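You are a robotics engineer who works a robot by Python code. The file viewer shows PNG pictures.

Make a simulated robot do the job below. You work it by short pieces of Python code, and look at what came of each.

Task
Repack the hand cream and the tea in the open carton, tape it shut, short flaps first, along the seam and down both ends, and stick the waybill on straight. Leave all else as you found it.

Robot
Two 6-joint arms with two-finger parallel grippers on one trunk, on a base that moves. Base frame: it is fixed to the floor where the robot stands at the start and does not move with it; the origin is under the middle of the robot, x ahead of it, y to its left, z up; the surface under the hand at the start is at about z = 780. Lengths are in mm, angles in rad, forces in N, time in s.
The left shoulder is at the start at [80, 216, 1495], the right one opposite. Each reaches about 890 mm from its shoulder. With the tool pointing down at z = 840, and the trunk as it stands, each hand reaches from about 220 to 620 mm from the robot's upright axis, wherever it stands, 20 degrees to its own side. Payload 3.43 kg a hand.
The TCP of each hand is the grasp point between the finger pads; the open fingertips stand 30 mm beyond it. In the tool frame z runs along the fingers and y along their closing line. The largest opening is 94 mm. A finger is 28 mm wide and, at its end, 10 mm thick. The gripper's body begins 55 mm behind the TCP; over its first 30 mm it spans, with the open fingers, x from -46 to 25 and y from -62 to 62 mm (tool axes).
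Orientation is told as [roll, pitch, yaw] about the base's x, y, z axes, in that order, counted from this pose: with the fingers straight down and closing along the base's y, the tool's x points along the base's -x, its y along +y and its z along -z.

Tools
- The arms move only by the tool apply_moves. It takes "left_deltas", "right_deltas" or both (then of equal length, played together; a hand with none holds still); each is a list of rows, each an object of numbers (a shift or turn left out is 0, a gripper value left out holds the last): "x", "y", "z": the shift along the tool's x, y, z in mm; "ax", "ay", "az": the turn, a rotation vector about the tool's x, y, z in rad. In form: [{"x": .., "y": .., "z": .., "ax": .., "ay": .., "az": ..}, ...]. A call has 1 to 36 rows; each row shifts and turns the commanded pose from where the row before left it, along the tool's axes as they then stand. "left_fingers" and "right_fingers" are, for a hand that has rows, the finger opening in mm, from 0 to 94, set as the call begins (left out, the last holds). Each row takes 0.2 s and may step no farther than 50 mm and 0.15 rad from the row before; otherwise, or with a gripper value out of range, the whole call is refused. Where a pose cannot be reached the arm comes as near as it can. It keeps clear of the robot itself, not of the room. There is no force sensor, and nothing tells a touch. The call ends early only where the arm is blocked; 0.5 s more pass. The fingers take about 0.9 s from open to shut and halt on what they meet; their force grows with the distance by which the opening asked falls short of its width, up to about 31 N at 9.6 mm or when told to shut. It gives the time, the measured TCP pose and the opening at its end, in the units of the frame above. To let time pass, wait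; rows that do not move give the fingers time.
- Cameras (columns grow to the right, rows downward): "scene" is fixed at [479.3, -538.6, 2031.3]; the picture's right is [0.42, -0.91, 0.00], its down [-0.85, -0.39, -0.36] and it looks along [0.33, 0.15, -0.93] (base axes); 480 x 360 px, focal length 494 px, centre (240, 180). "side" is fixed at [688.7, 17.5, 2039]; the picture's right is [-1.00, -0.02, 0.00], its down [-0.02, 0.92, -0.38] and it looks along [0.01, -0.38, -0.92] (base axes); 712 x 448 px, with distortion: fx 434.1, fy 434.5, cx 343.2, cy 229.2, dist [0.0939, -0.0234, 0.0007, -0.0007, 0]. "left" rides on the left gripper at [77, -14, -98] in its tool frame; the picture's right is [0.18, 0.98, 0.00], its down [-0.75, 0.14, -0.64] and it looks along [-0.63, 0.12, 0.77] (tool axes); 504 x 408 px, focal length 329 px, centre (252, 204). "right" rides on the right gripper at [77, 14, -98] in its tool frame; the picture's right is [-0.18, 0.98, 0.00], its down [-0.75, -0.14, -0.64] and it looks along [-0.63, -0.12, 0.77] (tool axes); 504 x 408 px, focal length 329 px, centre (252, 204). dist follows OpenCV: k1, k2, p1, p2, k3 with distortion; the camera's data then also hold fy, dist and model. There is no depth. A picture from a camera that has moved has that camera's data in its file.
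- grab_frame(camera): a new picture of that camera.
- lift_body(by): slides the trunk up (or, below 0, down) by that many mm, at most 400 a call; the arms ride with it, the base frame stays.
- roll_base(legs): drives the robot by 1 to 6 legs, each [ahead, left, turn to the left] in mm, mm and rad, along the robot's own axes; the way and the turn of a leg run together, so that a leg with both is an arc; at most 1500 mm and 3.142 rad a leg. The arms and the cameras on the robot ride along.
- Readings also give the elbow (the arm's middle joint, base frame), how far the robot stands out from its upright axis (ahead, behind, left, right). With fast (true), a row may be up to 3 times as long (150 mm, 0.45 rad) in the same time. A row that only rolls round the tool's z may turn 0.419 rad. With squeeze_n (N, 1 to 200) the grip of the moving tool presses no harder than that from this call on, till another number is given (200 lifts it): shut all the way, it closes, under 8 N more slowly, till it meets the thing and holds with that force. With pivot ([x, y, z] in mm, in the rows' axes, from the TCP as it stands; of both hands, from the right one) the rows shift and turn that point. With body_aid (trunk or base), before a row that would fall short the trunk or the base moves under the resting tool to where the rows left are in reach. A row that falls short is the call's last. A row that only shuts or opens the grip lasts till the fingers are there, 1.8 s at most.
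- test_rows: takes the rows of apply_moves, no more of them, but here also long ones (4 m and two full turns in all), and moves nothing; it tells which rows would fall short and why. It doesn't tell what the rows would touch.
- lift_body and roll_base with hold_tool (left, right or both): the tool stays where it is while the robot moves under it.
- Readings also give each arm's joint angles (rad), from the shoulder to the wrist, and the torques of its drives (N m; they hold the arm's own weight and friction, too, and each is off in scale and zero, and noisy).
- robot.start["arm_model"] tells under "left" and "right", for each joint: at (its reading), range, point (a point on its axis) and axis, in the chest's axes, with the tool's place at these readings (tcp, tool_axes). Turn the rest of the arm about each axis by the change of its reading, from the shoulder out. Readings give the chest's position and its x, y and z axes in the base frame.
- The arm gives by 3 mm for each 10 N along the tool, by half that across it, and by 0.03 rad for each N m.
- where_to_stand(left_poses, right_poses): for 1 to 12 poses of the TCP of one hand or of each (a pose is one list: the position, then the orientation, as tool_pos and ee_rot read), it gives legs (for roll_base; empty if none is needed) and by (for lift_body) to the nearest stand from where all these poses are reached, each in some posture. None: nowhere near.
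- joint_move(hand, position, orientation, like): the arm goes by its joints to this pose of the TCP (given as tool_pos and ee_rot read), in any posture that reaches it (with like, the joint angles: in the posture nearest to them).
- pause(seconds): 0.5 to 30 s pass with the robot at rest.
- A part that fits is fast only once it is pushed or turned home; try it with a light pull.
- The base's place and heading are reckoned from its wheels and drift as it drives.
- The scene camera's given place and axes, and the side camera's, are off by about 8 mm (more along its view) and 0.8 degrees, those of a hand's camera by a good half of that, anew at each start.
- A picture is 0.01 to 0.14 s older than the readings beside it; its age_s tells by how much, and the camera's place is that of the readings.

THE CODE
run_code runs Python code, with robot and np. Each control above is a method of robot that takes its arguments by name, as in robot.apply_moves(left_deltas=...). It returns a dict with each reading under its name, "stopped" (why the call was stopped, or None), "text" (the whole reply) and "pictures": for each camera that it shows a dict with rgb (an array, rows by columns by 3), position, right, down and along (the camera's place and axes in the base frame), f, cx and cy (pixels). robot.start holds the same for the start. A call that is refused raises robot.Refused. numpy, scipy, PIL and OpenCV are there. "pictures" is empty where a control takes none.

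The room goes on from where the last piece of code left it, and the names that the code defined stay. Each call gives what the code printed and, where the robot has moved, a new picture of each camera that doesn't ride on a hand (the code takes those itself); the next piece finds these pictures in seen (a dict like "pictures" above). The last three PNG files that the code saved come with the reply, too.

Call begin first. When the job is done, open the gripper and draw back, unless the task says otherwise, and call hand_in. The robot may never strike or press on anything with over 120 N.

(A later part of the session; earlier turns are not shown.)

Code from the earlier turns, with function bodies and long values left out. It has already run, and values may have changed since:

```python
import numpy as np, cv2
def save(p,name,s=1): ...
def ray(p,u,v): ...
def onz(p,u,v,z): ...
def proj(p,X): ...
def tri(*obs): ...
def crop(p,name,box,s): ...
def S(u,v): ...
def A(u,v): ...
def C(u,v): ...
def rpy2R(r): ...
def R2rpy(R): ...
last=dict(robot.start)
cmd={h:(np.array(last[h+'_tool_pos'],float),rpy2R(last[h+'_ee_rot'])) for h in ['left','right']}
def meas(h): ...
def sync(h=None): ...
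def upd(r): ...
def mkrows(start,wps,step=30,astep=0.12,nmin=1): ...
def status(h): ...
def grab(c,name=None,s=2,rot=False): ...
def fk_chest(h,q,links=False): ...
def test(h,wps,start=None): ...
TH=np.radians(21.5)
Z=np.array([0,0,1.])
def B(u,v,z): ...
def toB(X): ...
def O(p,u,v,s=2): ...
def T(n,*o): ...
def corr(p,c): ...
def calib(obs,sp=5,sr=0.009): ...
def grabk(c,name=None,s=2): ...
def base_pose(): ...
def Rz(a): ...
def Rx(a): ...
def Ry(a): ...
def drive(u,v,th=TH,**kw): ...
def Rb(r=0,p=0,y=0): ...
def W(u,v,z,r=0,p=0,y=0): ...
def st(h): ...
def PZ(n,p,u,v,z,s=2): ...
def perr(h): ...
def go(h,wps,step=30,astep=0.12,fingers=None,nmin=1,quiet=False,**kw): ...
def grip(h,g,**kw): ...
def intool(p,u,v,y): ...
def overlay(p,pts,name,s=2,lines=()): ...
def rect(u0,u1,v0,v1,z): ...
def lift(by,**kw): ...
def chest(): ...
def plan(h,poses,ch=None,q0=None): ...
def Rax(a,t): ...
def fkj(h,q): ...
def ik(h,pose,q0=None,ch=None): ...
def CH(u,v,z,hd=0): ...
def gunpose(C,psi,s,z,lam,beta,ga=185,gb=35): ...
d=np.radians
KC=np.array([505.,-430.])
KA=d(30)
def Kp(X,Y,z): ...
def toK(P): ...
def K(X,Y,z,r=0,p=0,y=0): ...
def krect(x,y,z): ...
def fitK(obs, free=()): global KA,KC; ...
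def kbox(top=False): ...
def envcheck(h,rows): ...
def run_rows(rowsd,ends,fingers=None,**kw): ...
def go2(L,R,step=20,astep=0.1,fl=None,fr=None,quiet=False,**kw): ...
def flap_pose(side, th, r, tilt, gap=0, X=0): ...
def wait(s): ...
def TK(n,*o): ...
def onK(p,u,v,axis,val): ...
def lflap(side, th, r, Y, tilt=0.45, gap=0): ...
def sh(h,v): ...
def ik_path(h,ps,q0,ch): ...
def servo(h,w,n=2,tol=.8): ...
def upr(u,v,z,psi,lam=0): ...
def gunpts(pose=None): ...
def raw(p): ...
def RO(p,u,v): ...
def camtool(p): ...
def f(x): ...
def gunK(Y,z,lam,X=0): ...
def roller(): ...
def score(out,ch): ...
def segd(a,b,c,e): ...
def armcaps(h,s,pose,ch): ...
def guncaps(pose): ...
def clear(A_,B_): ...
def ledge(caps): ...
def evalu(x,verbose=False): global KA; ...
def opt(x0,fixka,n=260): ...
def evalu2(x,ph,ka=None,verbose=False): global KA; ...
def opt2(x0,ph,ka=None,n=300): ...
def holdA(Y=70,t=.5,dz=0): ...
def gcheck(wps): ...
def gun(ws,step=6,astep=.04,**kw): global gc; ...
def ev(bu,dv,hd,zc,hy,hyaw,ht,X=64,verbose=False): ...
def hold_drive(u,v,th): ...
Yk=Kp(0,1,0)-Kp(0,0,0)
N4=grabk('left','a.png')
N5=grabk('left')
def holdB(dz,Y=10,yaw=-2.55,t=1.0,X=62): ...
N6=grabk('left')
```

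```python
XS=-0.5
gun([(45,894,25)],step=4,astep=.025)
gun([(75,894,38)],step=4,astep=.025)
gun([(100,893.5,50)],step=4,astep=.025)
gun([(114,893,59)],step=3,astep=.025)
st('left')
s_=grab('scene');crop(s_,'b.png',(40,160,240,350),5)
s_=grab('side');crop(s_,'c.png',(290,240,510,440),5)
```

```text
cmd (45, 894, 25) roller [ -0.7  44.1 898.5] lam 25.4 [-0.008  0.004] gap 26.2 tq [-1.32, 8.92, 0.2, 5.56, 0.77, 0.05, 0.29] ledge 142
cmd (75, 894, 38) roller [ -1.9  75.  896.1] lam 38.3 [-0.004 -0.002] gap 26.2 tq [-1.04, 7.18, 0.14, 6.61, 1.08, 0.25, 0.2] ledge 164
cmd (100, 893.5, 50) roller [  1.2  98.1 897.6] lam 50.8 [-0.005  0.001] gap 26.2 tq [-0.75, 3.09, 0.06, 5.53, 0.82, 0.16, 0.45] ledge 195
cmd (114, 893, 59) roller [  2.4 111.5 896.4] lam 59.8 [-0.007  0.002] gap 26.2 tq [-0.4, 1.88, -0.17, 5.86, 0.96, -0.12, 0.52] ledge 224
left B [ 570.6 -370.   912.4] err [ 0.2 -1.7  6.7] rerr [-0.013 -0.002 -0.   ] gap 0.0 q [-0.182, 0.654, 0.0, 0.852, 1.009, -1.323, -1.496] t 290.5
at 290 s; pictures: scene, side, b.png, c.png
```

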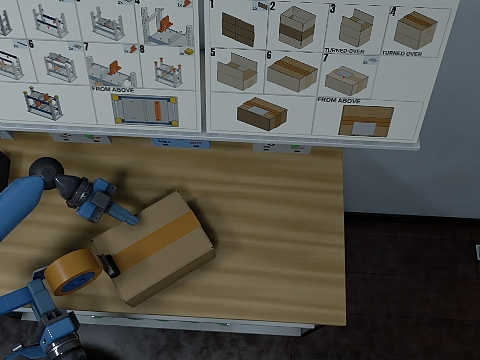

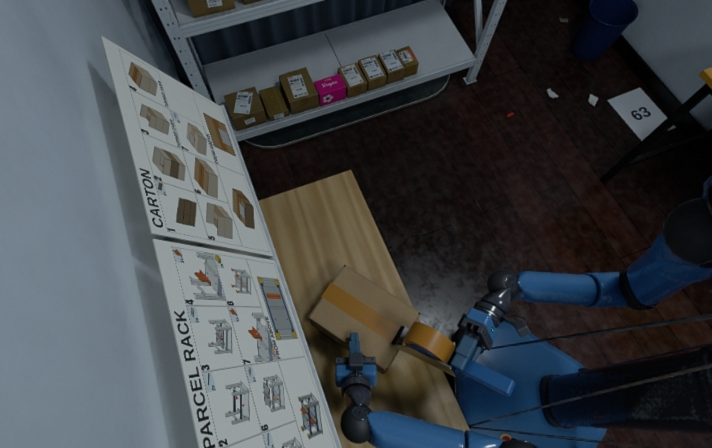

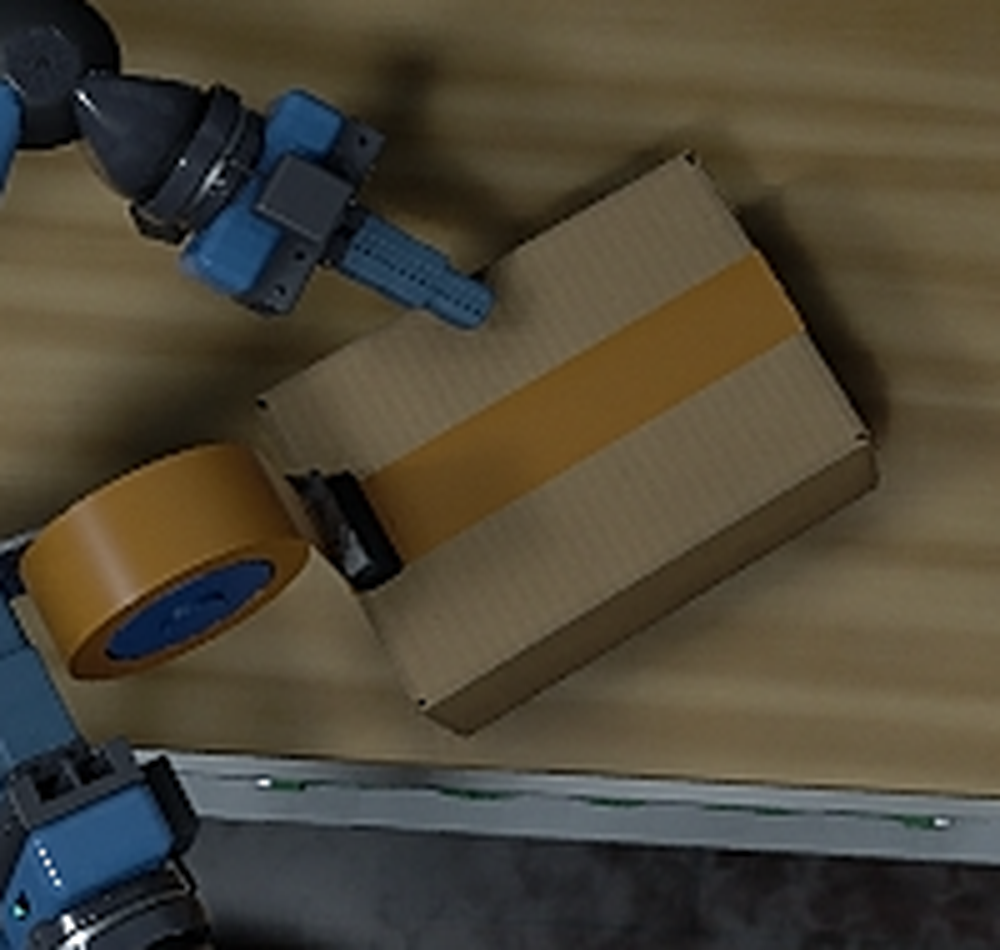

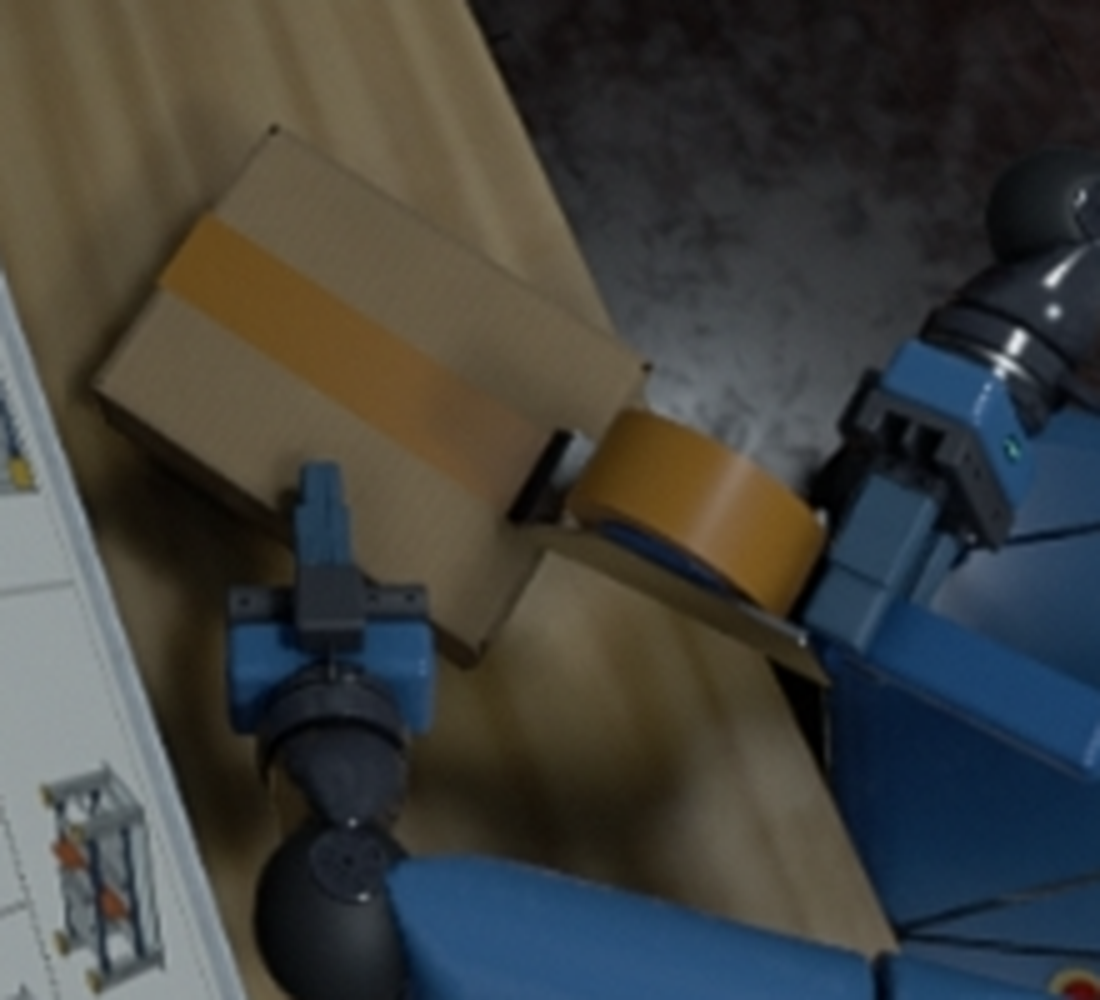

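```python
XS=-1.5
gun([(121,892.5,60),(126.5,890.5,61),(130,886,62),(130.5,880,62)],step=2.5,astep=.02)
gun([(130.5,870,62)],step=3)
print(cmd['right'][0]-meas('right')[0]);st('left')
s_=grab('scene');crop(s_,'b.png',(40,160,240,350),5)
s_=grab('side');crop(s_,'c.png',(350,290,480,400),8)
```

```text
cmd (130.5, 880, 62) roller [  0.7 131.3 890. ] lam 63.5 [0.003 0.006] gap 26.2 tq [2.31, -0.65, 0.19, 1.54, -0.6, 1.59, 0.82] ledge 244
cmd (130.5, 870, 62) roller [  0.3 132.9 880.3] lam 63.9 [0.005 0.006] gap 27.4 tq [4.06, 0.4, 0.23, 0.72, -0.74, 2.08, 0.94] ledge 264
[ 4.97820943 -3.39543494 -5.43023031]
left B [ 569.1 -367.5  912.7] err [-1.3  0.7  7. ] rerr [-0.011 -0.005  0.004] gap 0.0 q [-0.182, 0.654, 0.0, 0.848, 1.007, -1.321, -1.497] t 294.9
at 295 s; pictures: scene, side, b.png, c.png
```

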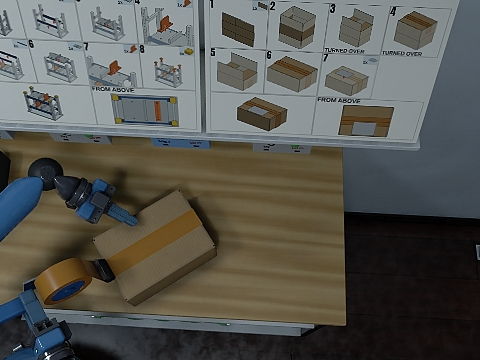

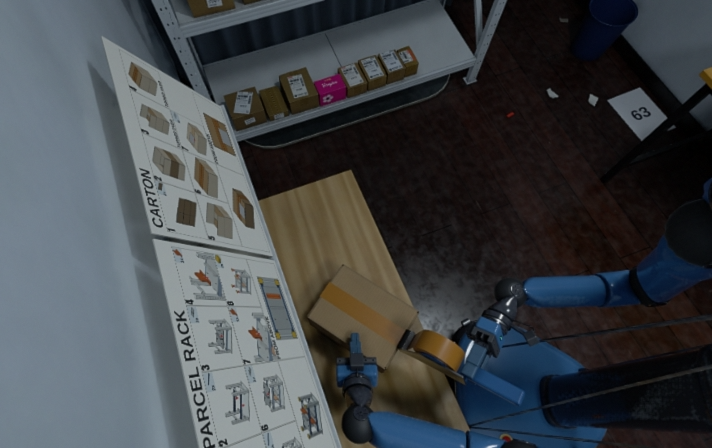

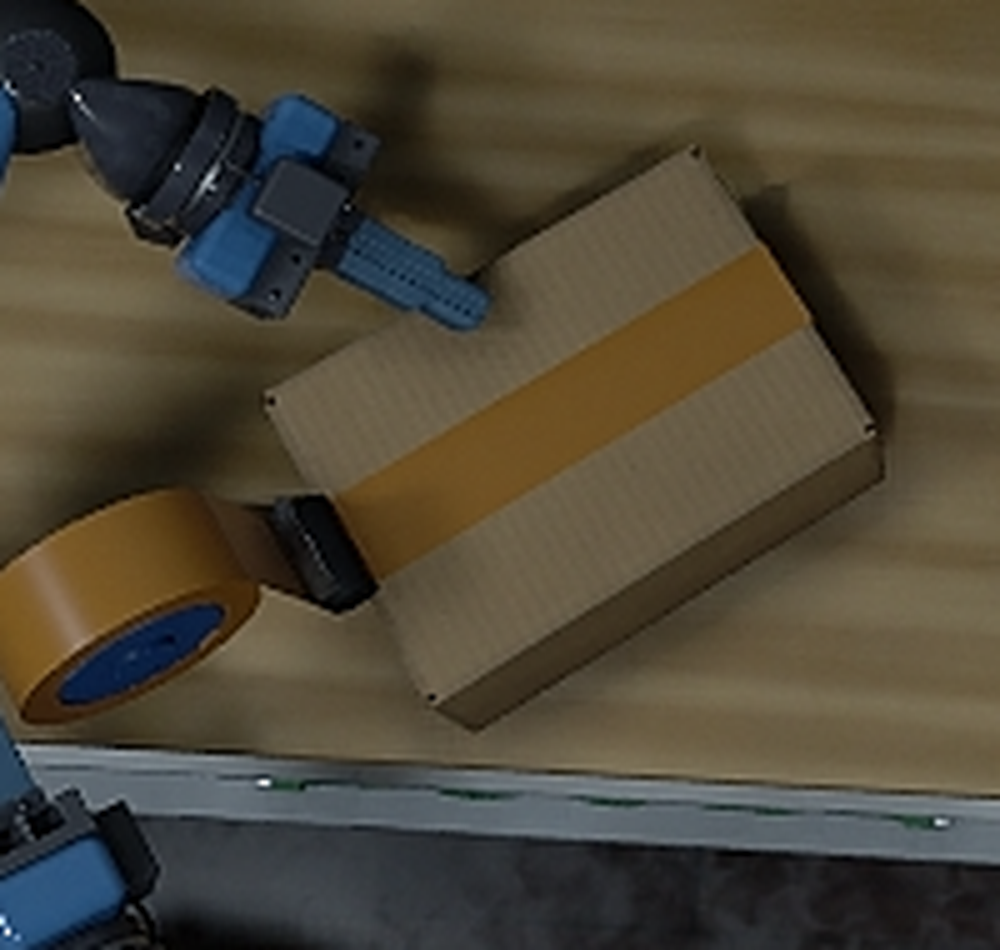

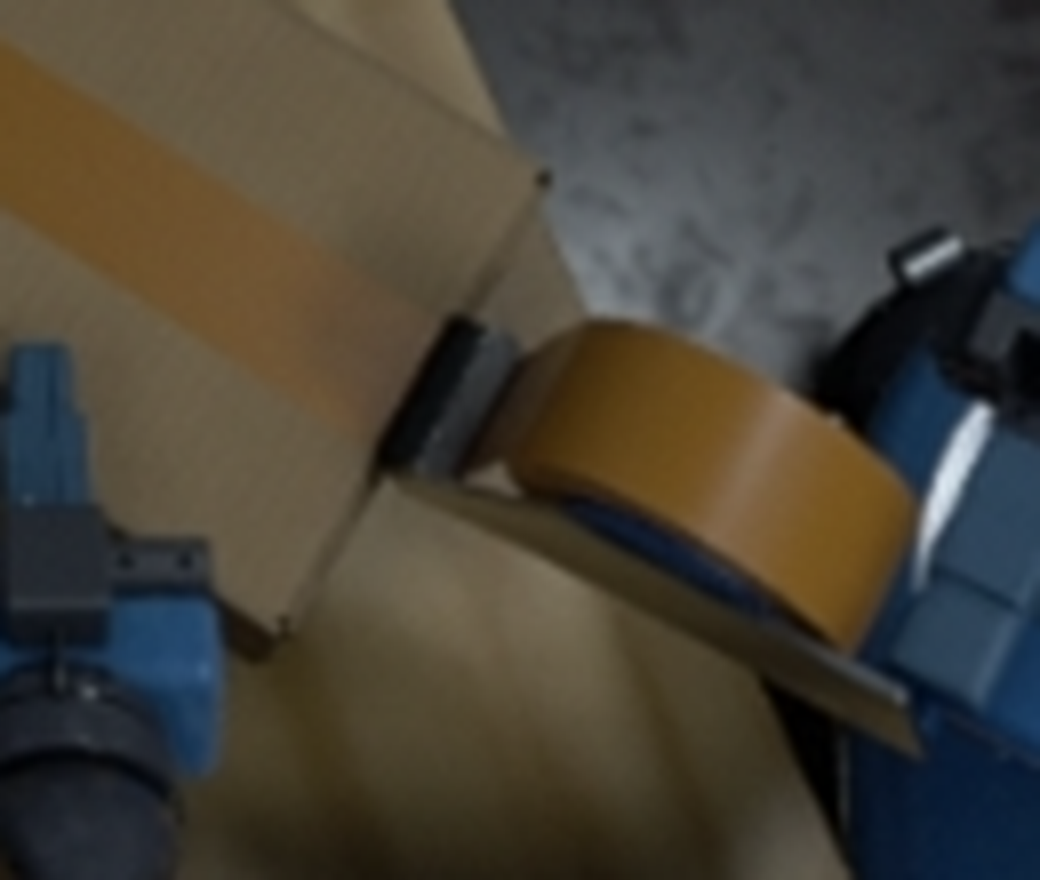

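```python
gun([(132.5,875,62)],step=3)
gun([(134.5,876,62)],step=3)
gun([(136,876,62)],step=3)
st('left')
g6=grabk('right','a.png')
s_=grab('scene');crop(s_,'b.png',(40,160,240,350),5)
s_=grab('side');crop(s_,'c.png',(350,290,480,400),8)
```

```text
cmd (132.5, 875, 62) roller [  1.6 133.2 880.4] lam 63.1 [0.003 0.005] gap 27.5 tq [1.39, -0.61, 0.19, 4.67, 0.51, 0.58, 0.72] ledge 265
cmd (134.5, 876, 62) roller [ -0.8 136.4 873.3] lam 61.5 [-0.002  0.001] gap 26.3 tq [-0.19, 3.17, 0.3, 8.7, 1.47, -0.03, -0.26] ledge 265
cmd (136, 876, 62) roller [ -0.1 137.6 875. ] lam 61.6 [0.001 0.   ] gap 26.3 tq [-0.79, 3.03, 0.31, 8.72, 1.35, 0.09, -0.17] ledge 266
left B [ 572.3 -367.3  912. ] err [1.9 0.9 6.3] rerr [-0.013 -0.002  0.004] gap 0.0 q [-0.182, 0.654, 0.0, 0.852, 1.009, -1.323, -1.496] t 297.1
at 297 s; pictures: scene, side, a.png, b.png, c.png
```

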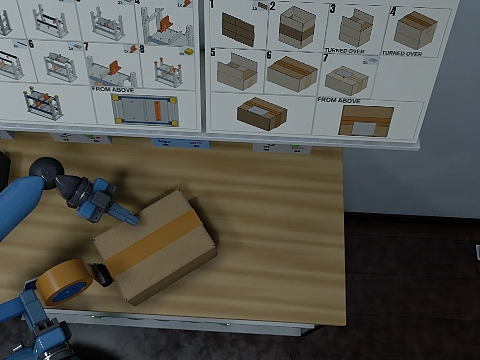

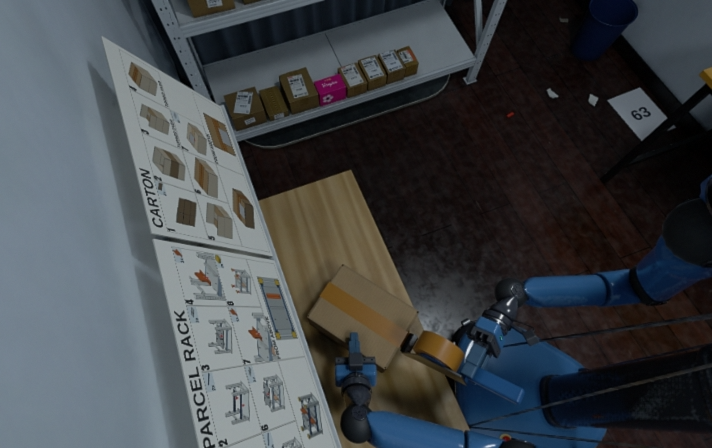

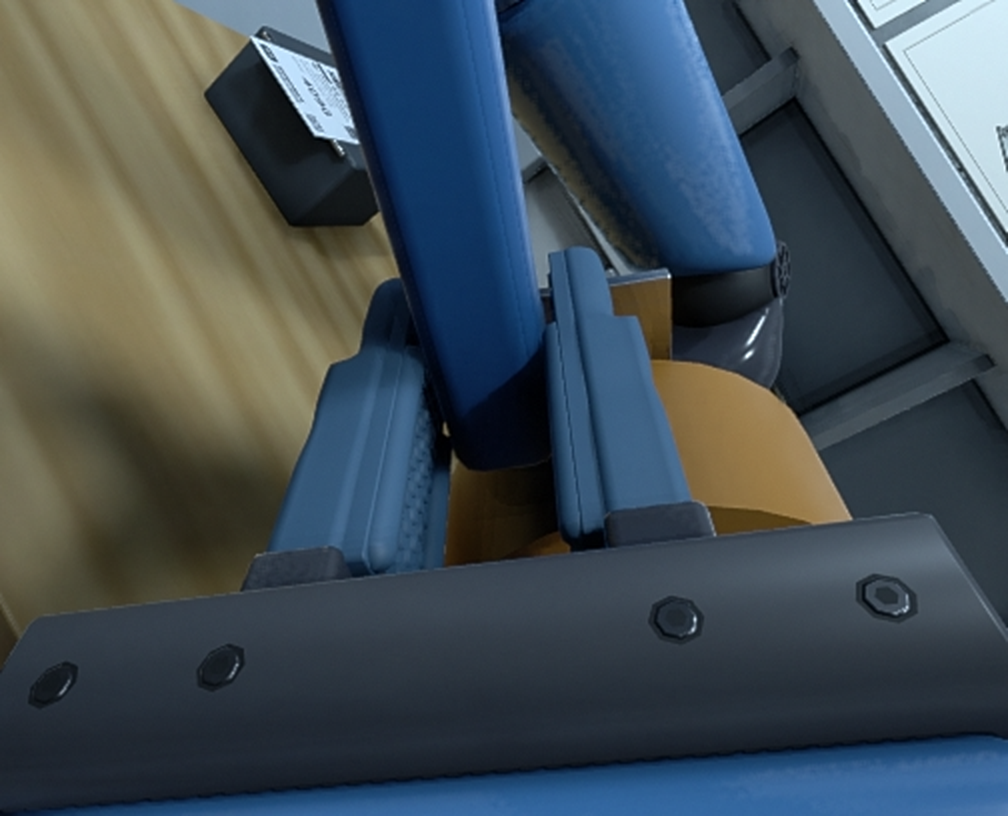

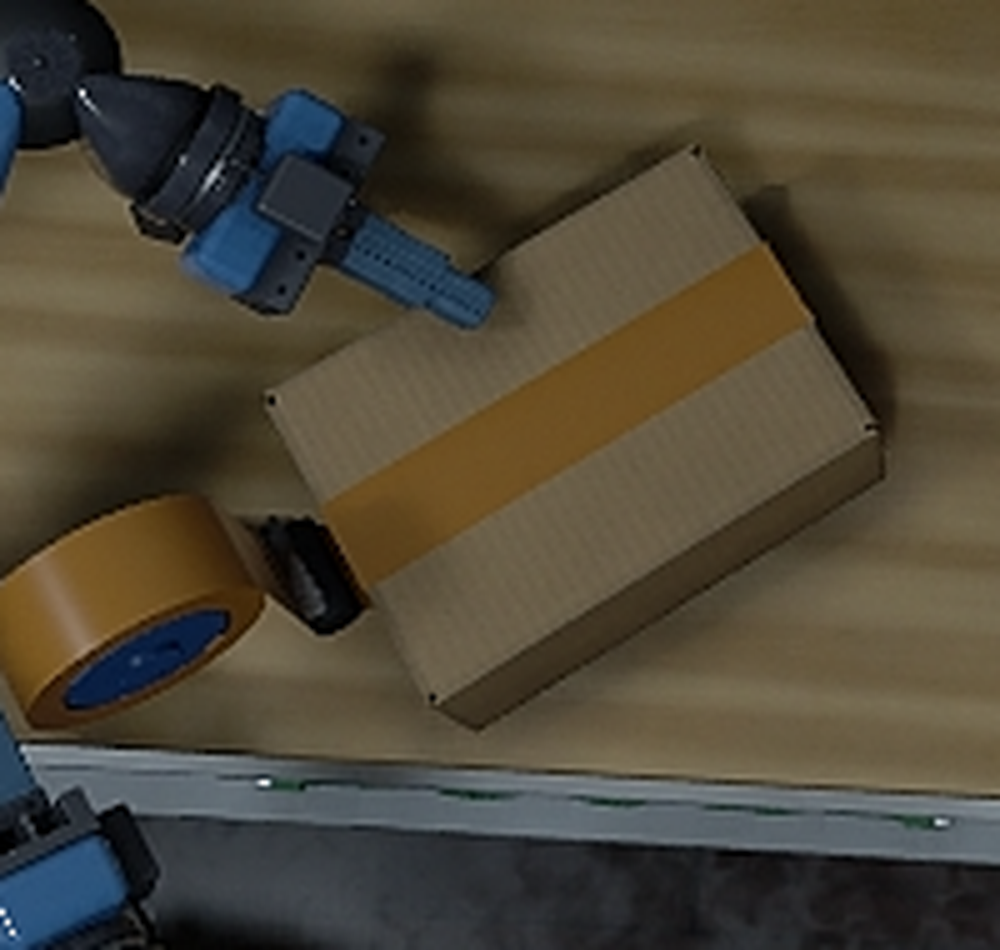

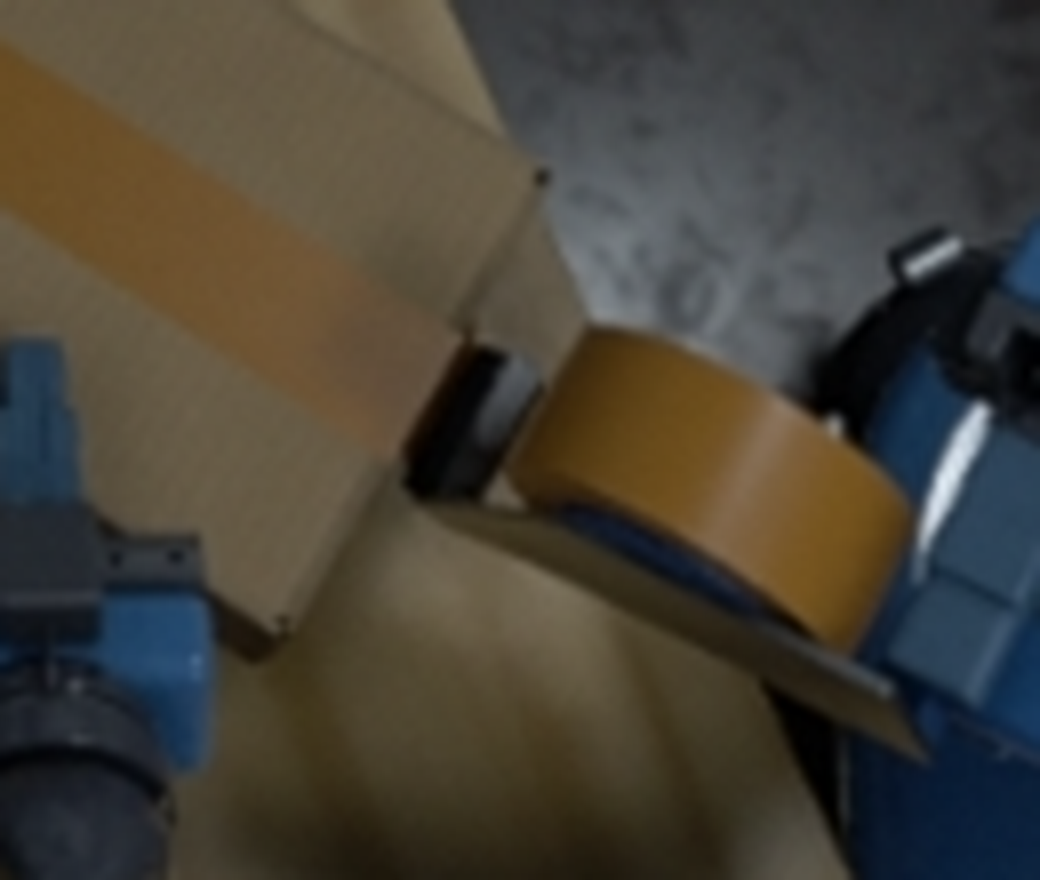

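```python
go('left',[holdB(-8.5)],step=3)
gun([(132,875,66)],step=3,astep=.025)
for Y in (129.5,127.5,126,124.5,123,121.5):
    gun([(Y,875,66)],step=3)
    if last['right_joint torques'][6]<-0.52: break
s_=grab('scene');crop(s_,'b.png',(40,160,240,350),5)
s_=grab('side');crop(s_,'c.png',(350,290,480,400),8)
```

```text
left B [ 572.5 -367.2  911.8] err [2.1 1.1 8.6] rerr [-0.016 -0.003  0.   ] gap 0.0 q [-0.18, 0.656, 0.0, 0.846, 1.012, -1.321, -1.501] t 297.4
cmd (132, 875, 66) roller [ -1.4 133.2 873.8] lam 65.6 [0.001 0.001] gap 26.3 tq [-0.23, 2.97, 0.39, 8.27, 1.46, -0.13, -0.28] ledge 268
cmd (129.5, 875, 66) roller [ -1.1 132.6 873.6] lam 65.1 [0.    0.002] gap 26.3 tq [0.48, 2.99, 0.35, 8.45, 1.39, 0.3, -0.47] ledge 269
cmd (127.5, 875, 66) roller [ -0.4 131.3 871.3] lam 64.8 [-0.001  0.003] gap 26.3 tq [1.33, 5.04, 0.31, 9.06, 1.22, 0.75, -0.73] ledge 268
at 300 s; pictures: scene, side, b.png, c.png
```

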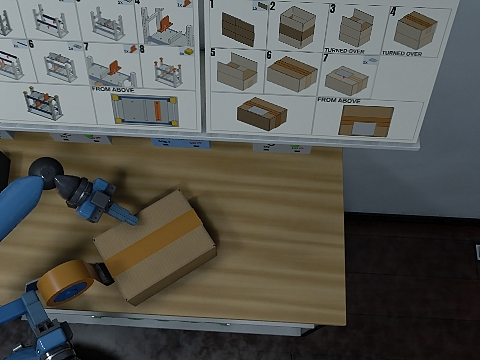

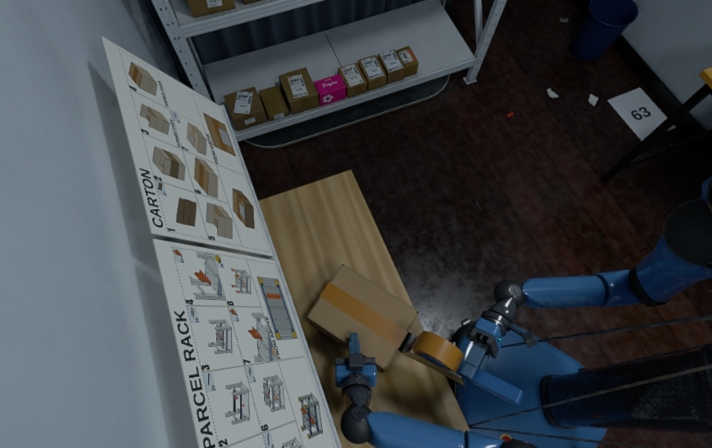

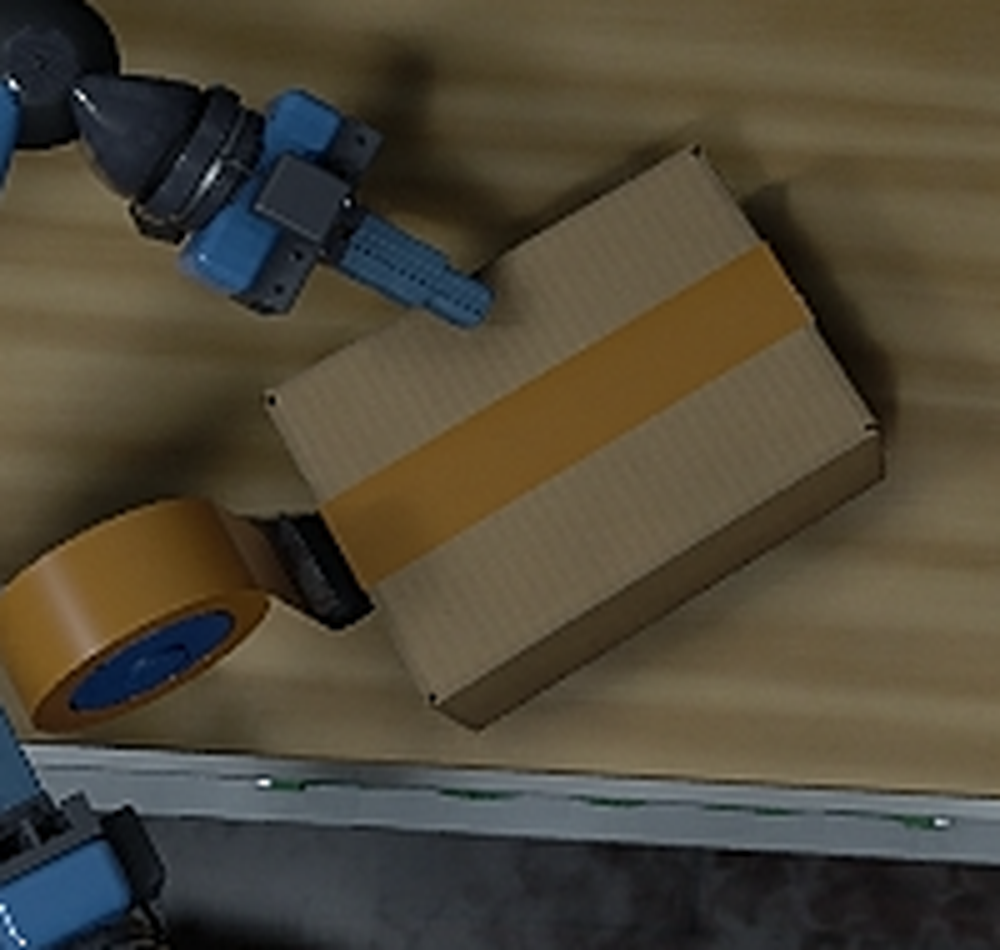

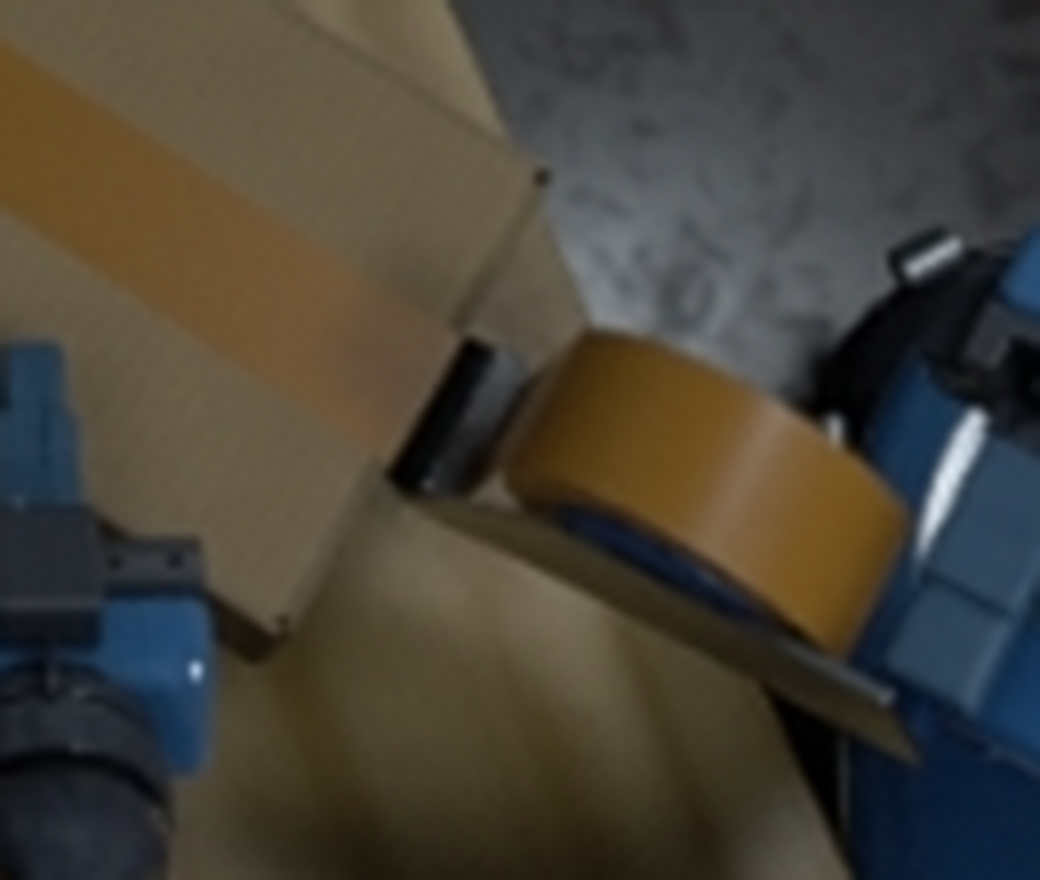

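```python
Y=128.
for z in (867,858,848,838,828,818,810):
    gun([(Y,z,66)],step=3)
    tq=last['right_joint torques']
    if tq[5]>1.5 or last['right_finger_gap']>26.8: Y+=1.
    elif tq[5]<0.6: Y-=.7
    if roller()[0][2]-z>7: print('lagging');break
st('left')
s_=grab('scene');crop(s_,'b.png',(40,160,240,350),5)
s_=grab('side');crop(s_,'c.png',(350,290,480,400),8)
```

```text
cmd (128.0, 867, 66) roller [ -0.1 131.7 864.5] lam 64.7 [0.    0.002] gap 26.3 tq [0.87, 4.53, 0.01, 8.6, 1.09, 0.79, -0.57] ledge 270
cmd (128.0, 858, 66) roller [  0.3 132.4 856.1] lam 64.4 [0.001 0.003] gap 26.3 tq [2.15, 5.48, 0.14, 8.48, 1.01, 1.05, -0.86] ledge 275
cmd (128.0, 848, 66) roller [  1.4 130.6 845.2] lam 64.8 [0.    0.003] gap 26.3 tq [1.13, 5.09, 0.29, 9.09, 1.01, 0.73, -0.58] ledge 280
cmd (128.0, 838, 66) roller [  2.2 131.7 836.7] lam 64.8 [0.    0.003] gap 26.3 tq [0.45, 4.42, 0.25, 9.0, 1.1, 0.64, -0.54] ledge 285
cmd (128.0, 828, 66) roller [  0.5 131.2 825.4] lam 64.8 [0.    0.003] gap 26.3 tq [1.12, 5.32, 0.2, 8.67, 1.25, 0.38, -0.66] ledge 291
cmd (127.3, 818, 66) roller [  0.1 132.2 815.5] lam 64.7 [0.001 0.001] gap 26.3 tq [1.08, 4.32, 0.18, 8.52, 1.31, 0.28, -0.68] ledge 297
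cmd (126.6, 810, 66) roller [ -0.5 131.3 809. ] lam 64.8 [0.001 0.001] gap 26.3 tq [0.91, 4.9, 0.14, 8.26, 1.27, 0.26, -0.62] ledge 297
left B [ 570.7 -367.4  911.9] err [0.3 0.8 8.7] rerr [-0.019 -0.003  0.002] gap 0.0 q [-0.18, 0.66, 0.0, 0.838, 1.016, -1.318, -1.508] t 307.0
at 307 s; pictures: scene, side, b.png, c.png
```

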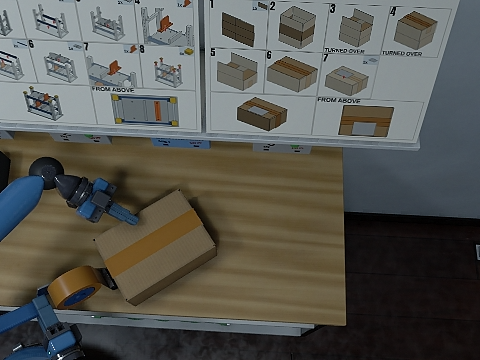

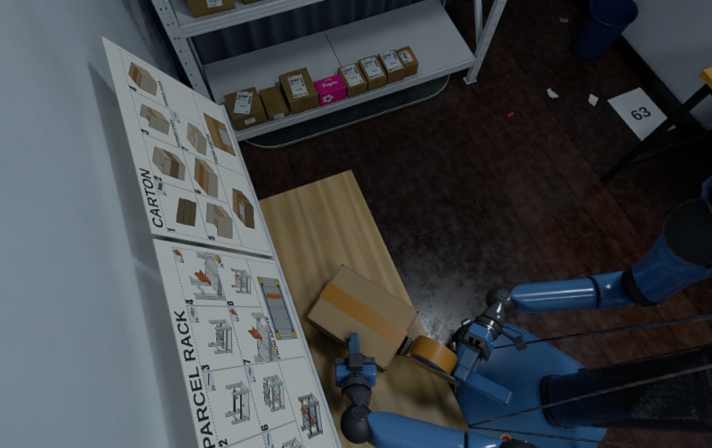

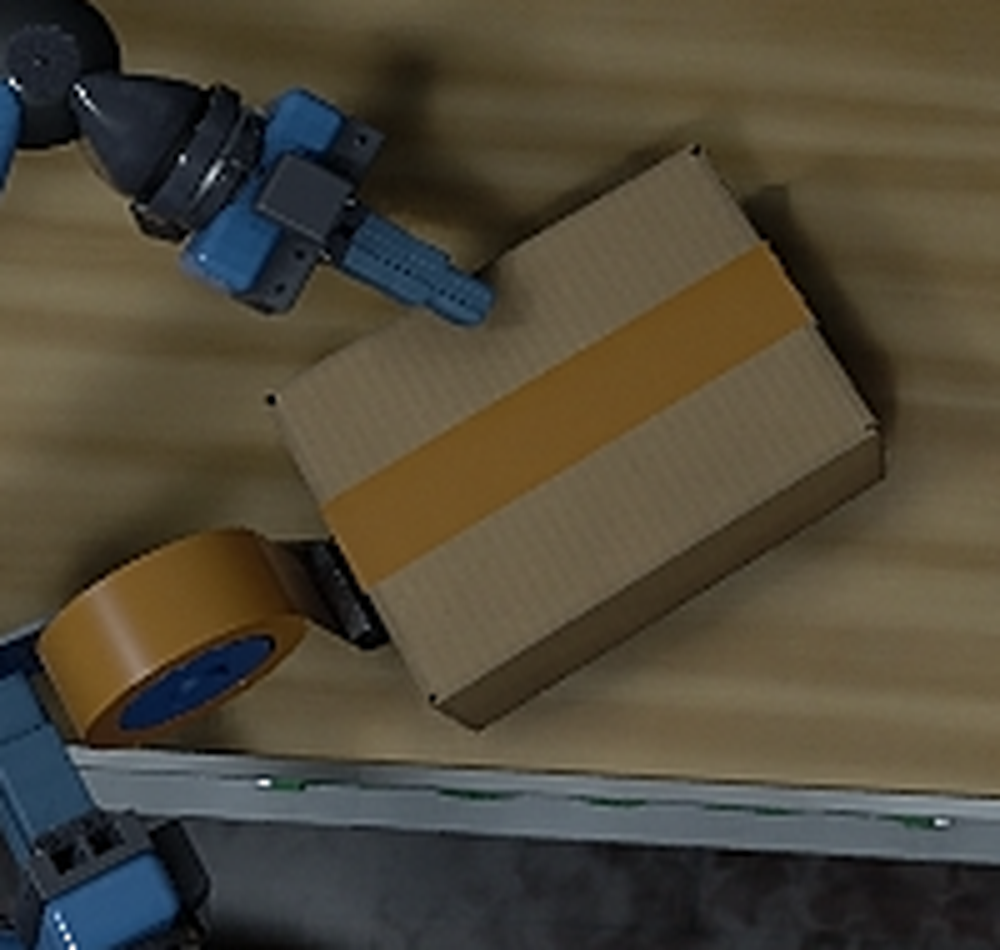

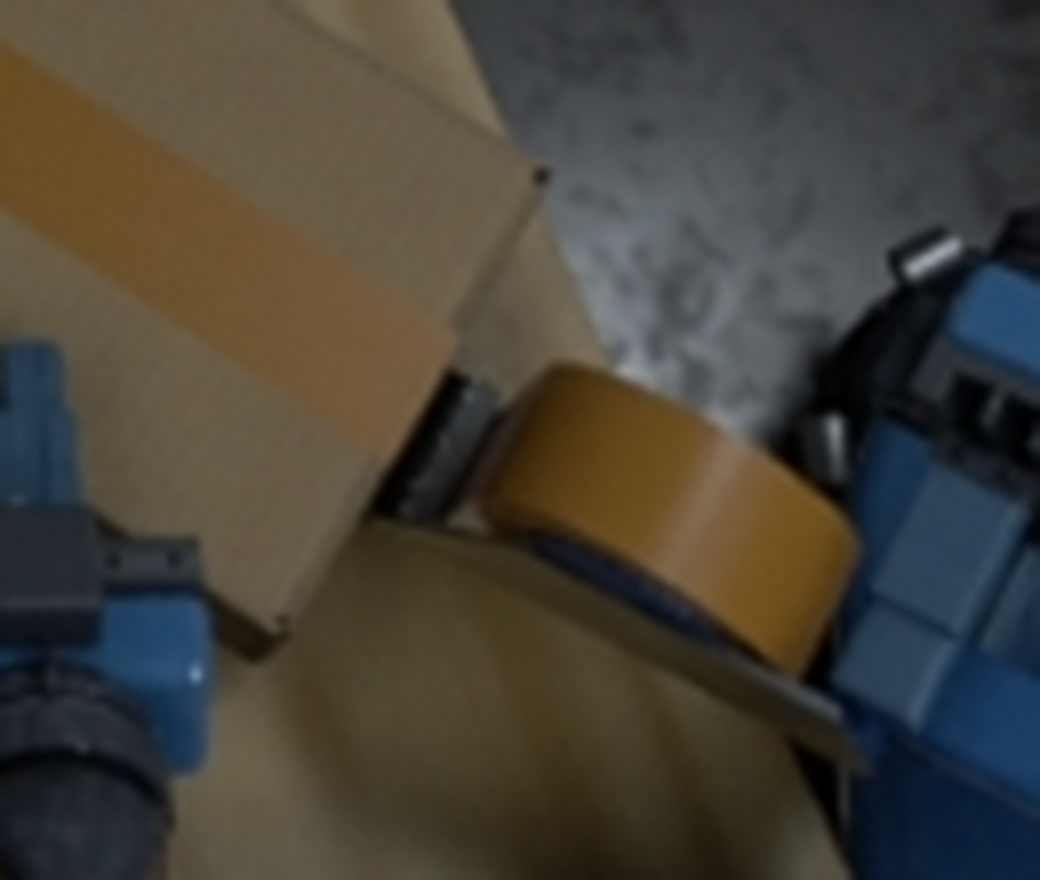

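```python
for Y,z,l in [(127,810,56),(127,811,48),(127,812,43),(127.5,813,39),(128.5,814,36)]:
    gun([(Y,z,l)],step=4,astep=.03)
    if last['right_finger_gap']>26.9: break
st('left')
s_=grab('scene');crop(s_,'b.png',(40,160,240,350),5)
s_=grab('side');crop(s_,'c.png',(350,290,480,400),8)
```

```text
cmd (127, 810, 56) roller [  0.2 131.2 808.2] lam 54.9 [ 0.003 -0.002] gap 26.3 tq [0.95, 5.85, 0.09, 8.97, 1.25, 0.66, -0.81] ledge 289
cmd (127, 811, 48) roller [  1.3 130.1 809.1] lam 46.7 [-0.004  0.   ] gap 26.3 tq [0.66, 6.76, 0.25, 8.51, 1.43, 0.41, -0.67] ledge 277
cmd (127, 812, 43) roller [ -0.8 133.  812. ] lam 41.7 [-0.003 -0.003] gap 26.3 tq [1.1, 7.67, 0.01, 8.58, 1.15, 0.99, -0.55] ledge 270
cmd (127.5, 813, 39) roller [ -0.7 137.9 812.3] lam 37.5 [ 0.003 -0.002] gap 26.3 tq [2.26, 8.76, -0.01, 8.13, 0.9, 1.92, -0.85] ledge 265
cmd (128.5, 814, 36) roller [ -1.4 136.  814. ] lam 34.8 [ 0.004 -0.004] gap 26.3 tq [1.45, 7.8, 0.25, 8.03, 0.76, 1.74, -0.58] ledge 261
left B [ 570.2 -367.1  911.9] err [-0.2  1.1  8.7] rerr [-0.018 -0.005  0.004] gap 0.0 q [-0.18, 0.66, 0.0, 0.836, 1.016, -1.316, -1.508] t 314.3
at 314 s; pictures: scene, side, b.png, c.png
```

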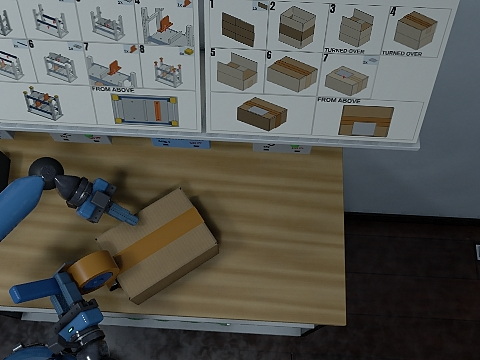

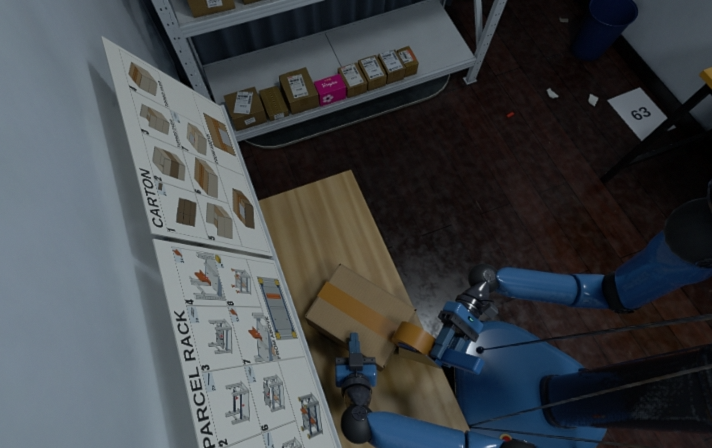

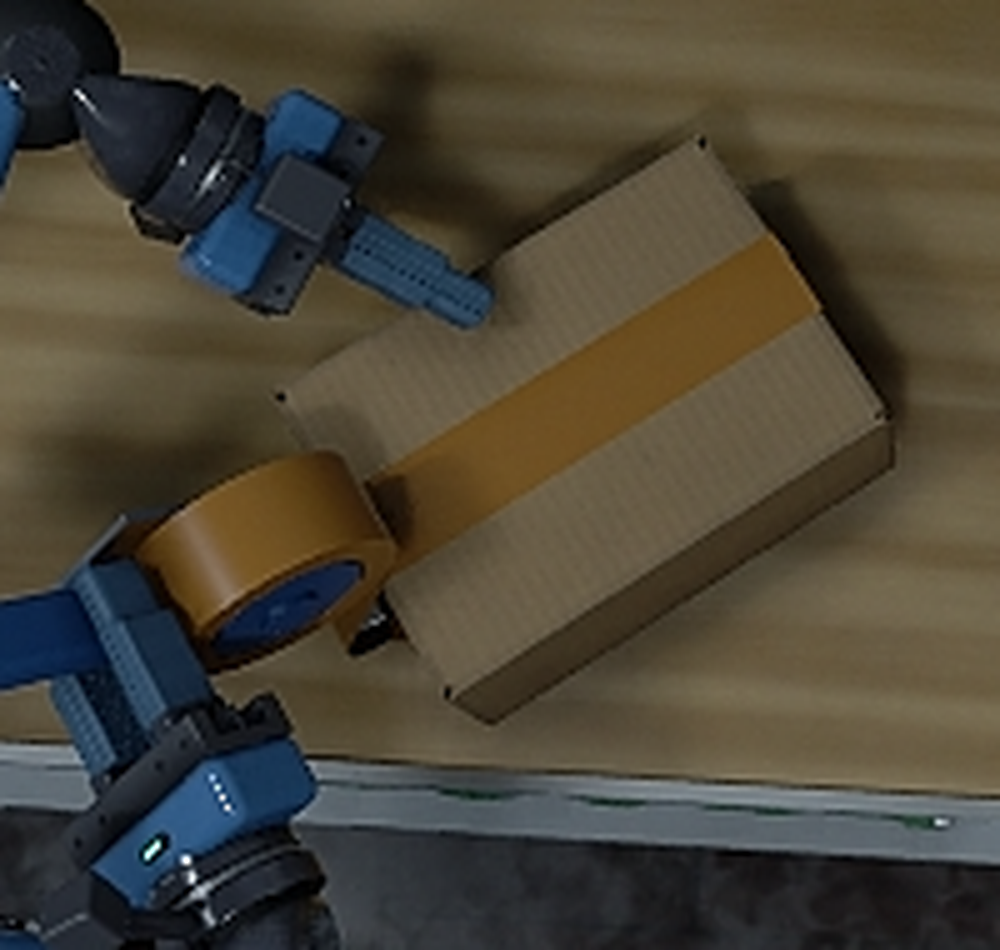

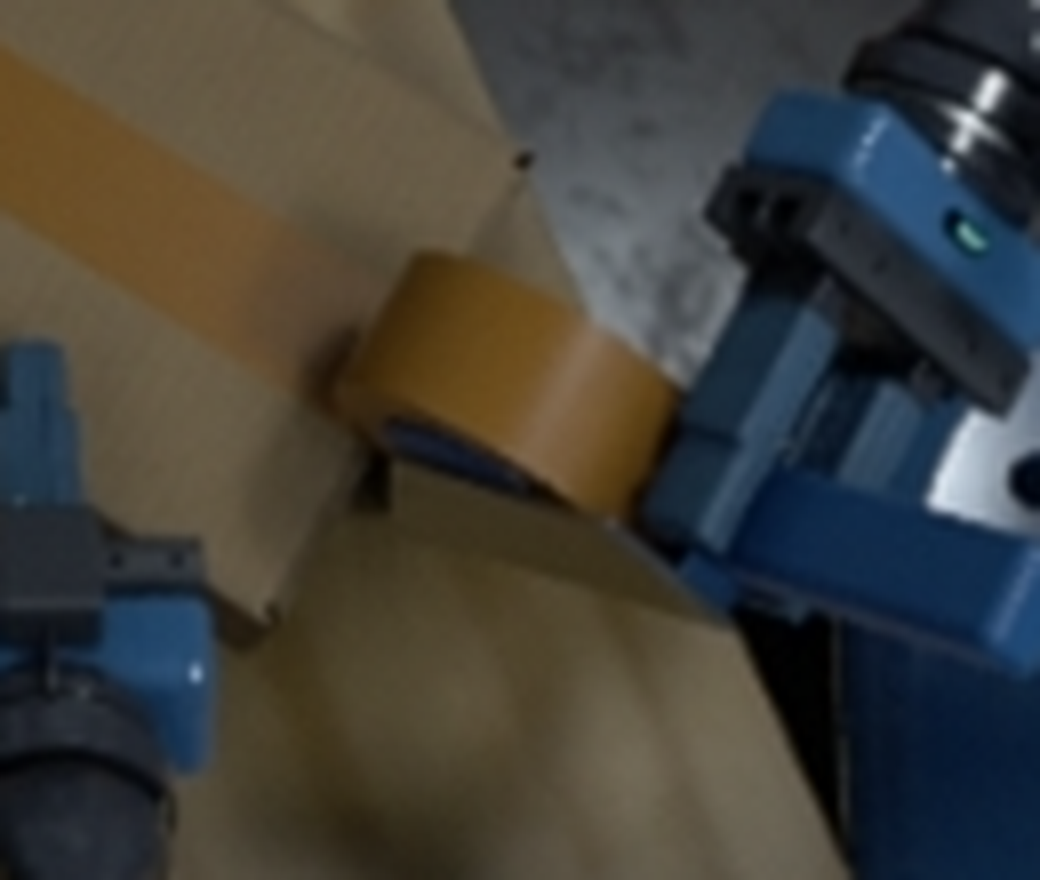

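```python
gun([(133,816,37),(135,817,37)],step=3)
go('left',[holdB(15),holdB(35,X=90),K(125,165,890,0,-.4,-2.65)],step=15,fingers=94)
N7=grabk('left');overlay(N7,gunpts(),'a.png',lines=kbox());save(N7,'b.png',3)
```

```text
cmd (135, 817, 37) roller [ -0.1 136.3 815.3] lam 36.5 [-0.003  0.002] gap 26.3 tq [-0.84, 5.28, 0.04, 8.72, 1.76, 0.07, -0.19] ledge 263
left B [ 517.9 -230.3  888.3] err [-0.7  0.3 -1.7] rerr [-0.002  0.005  0.   ] gap 93.5 q [-0.185, 0.356, 0.0, 1.52, 0.41, -1.794, -1.307] t 319.0
at 319 s; pictures: scene, side, a.png, b.png
```

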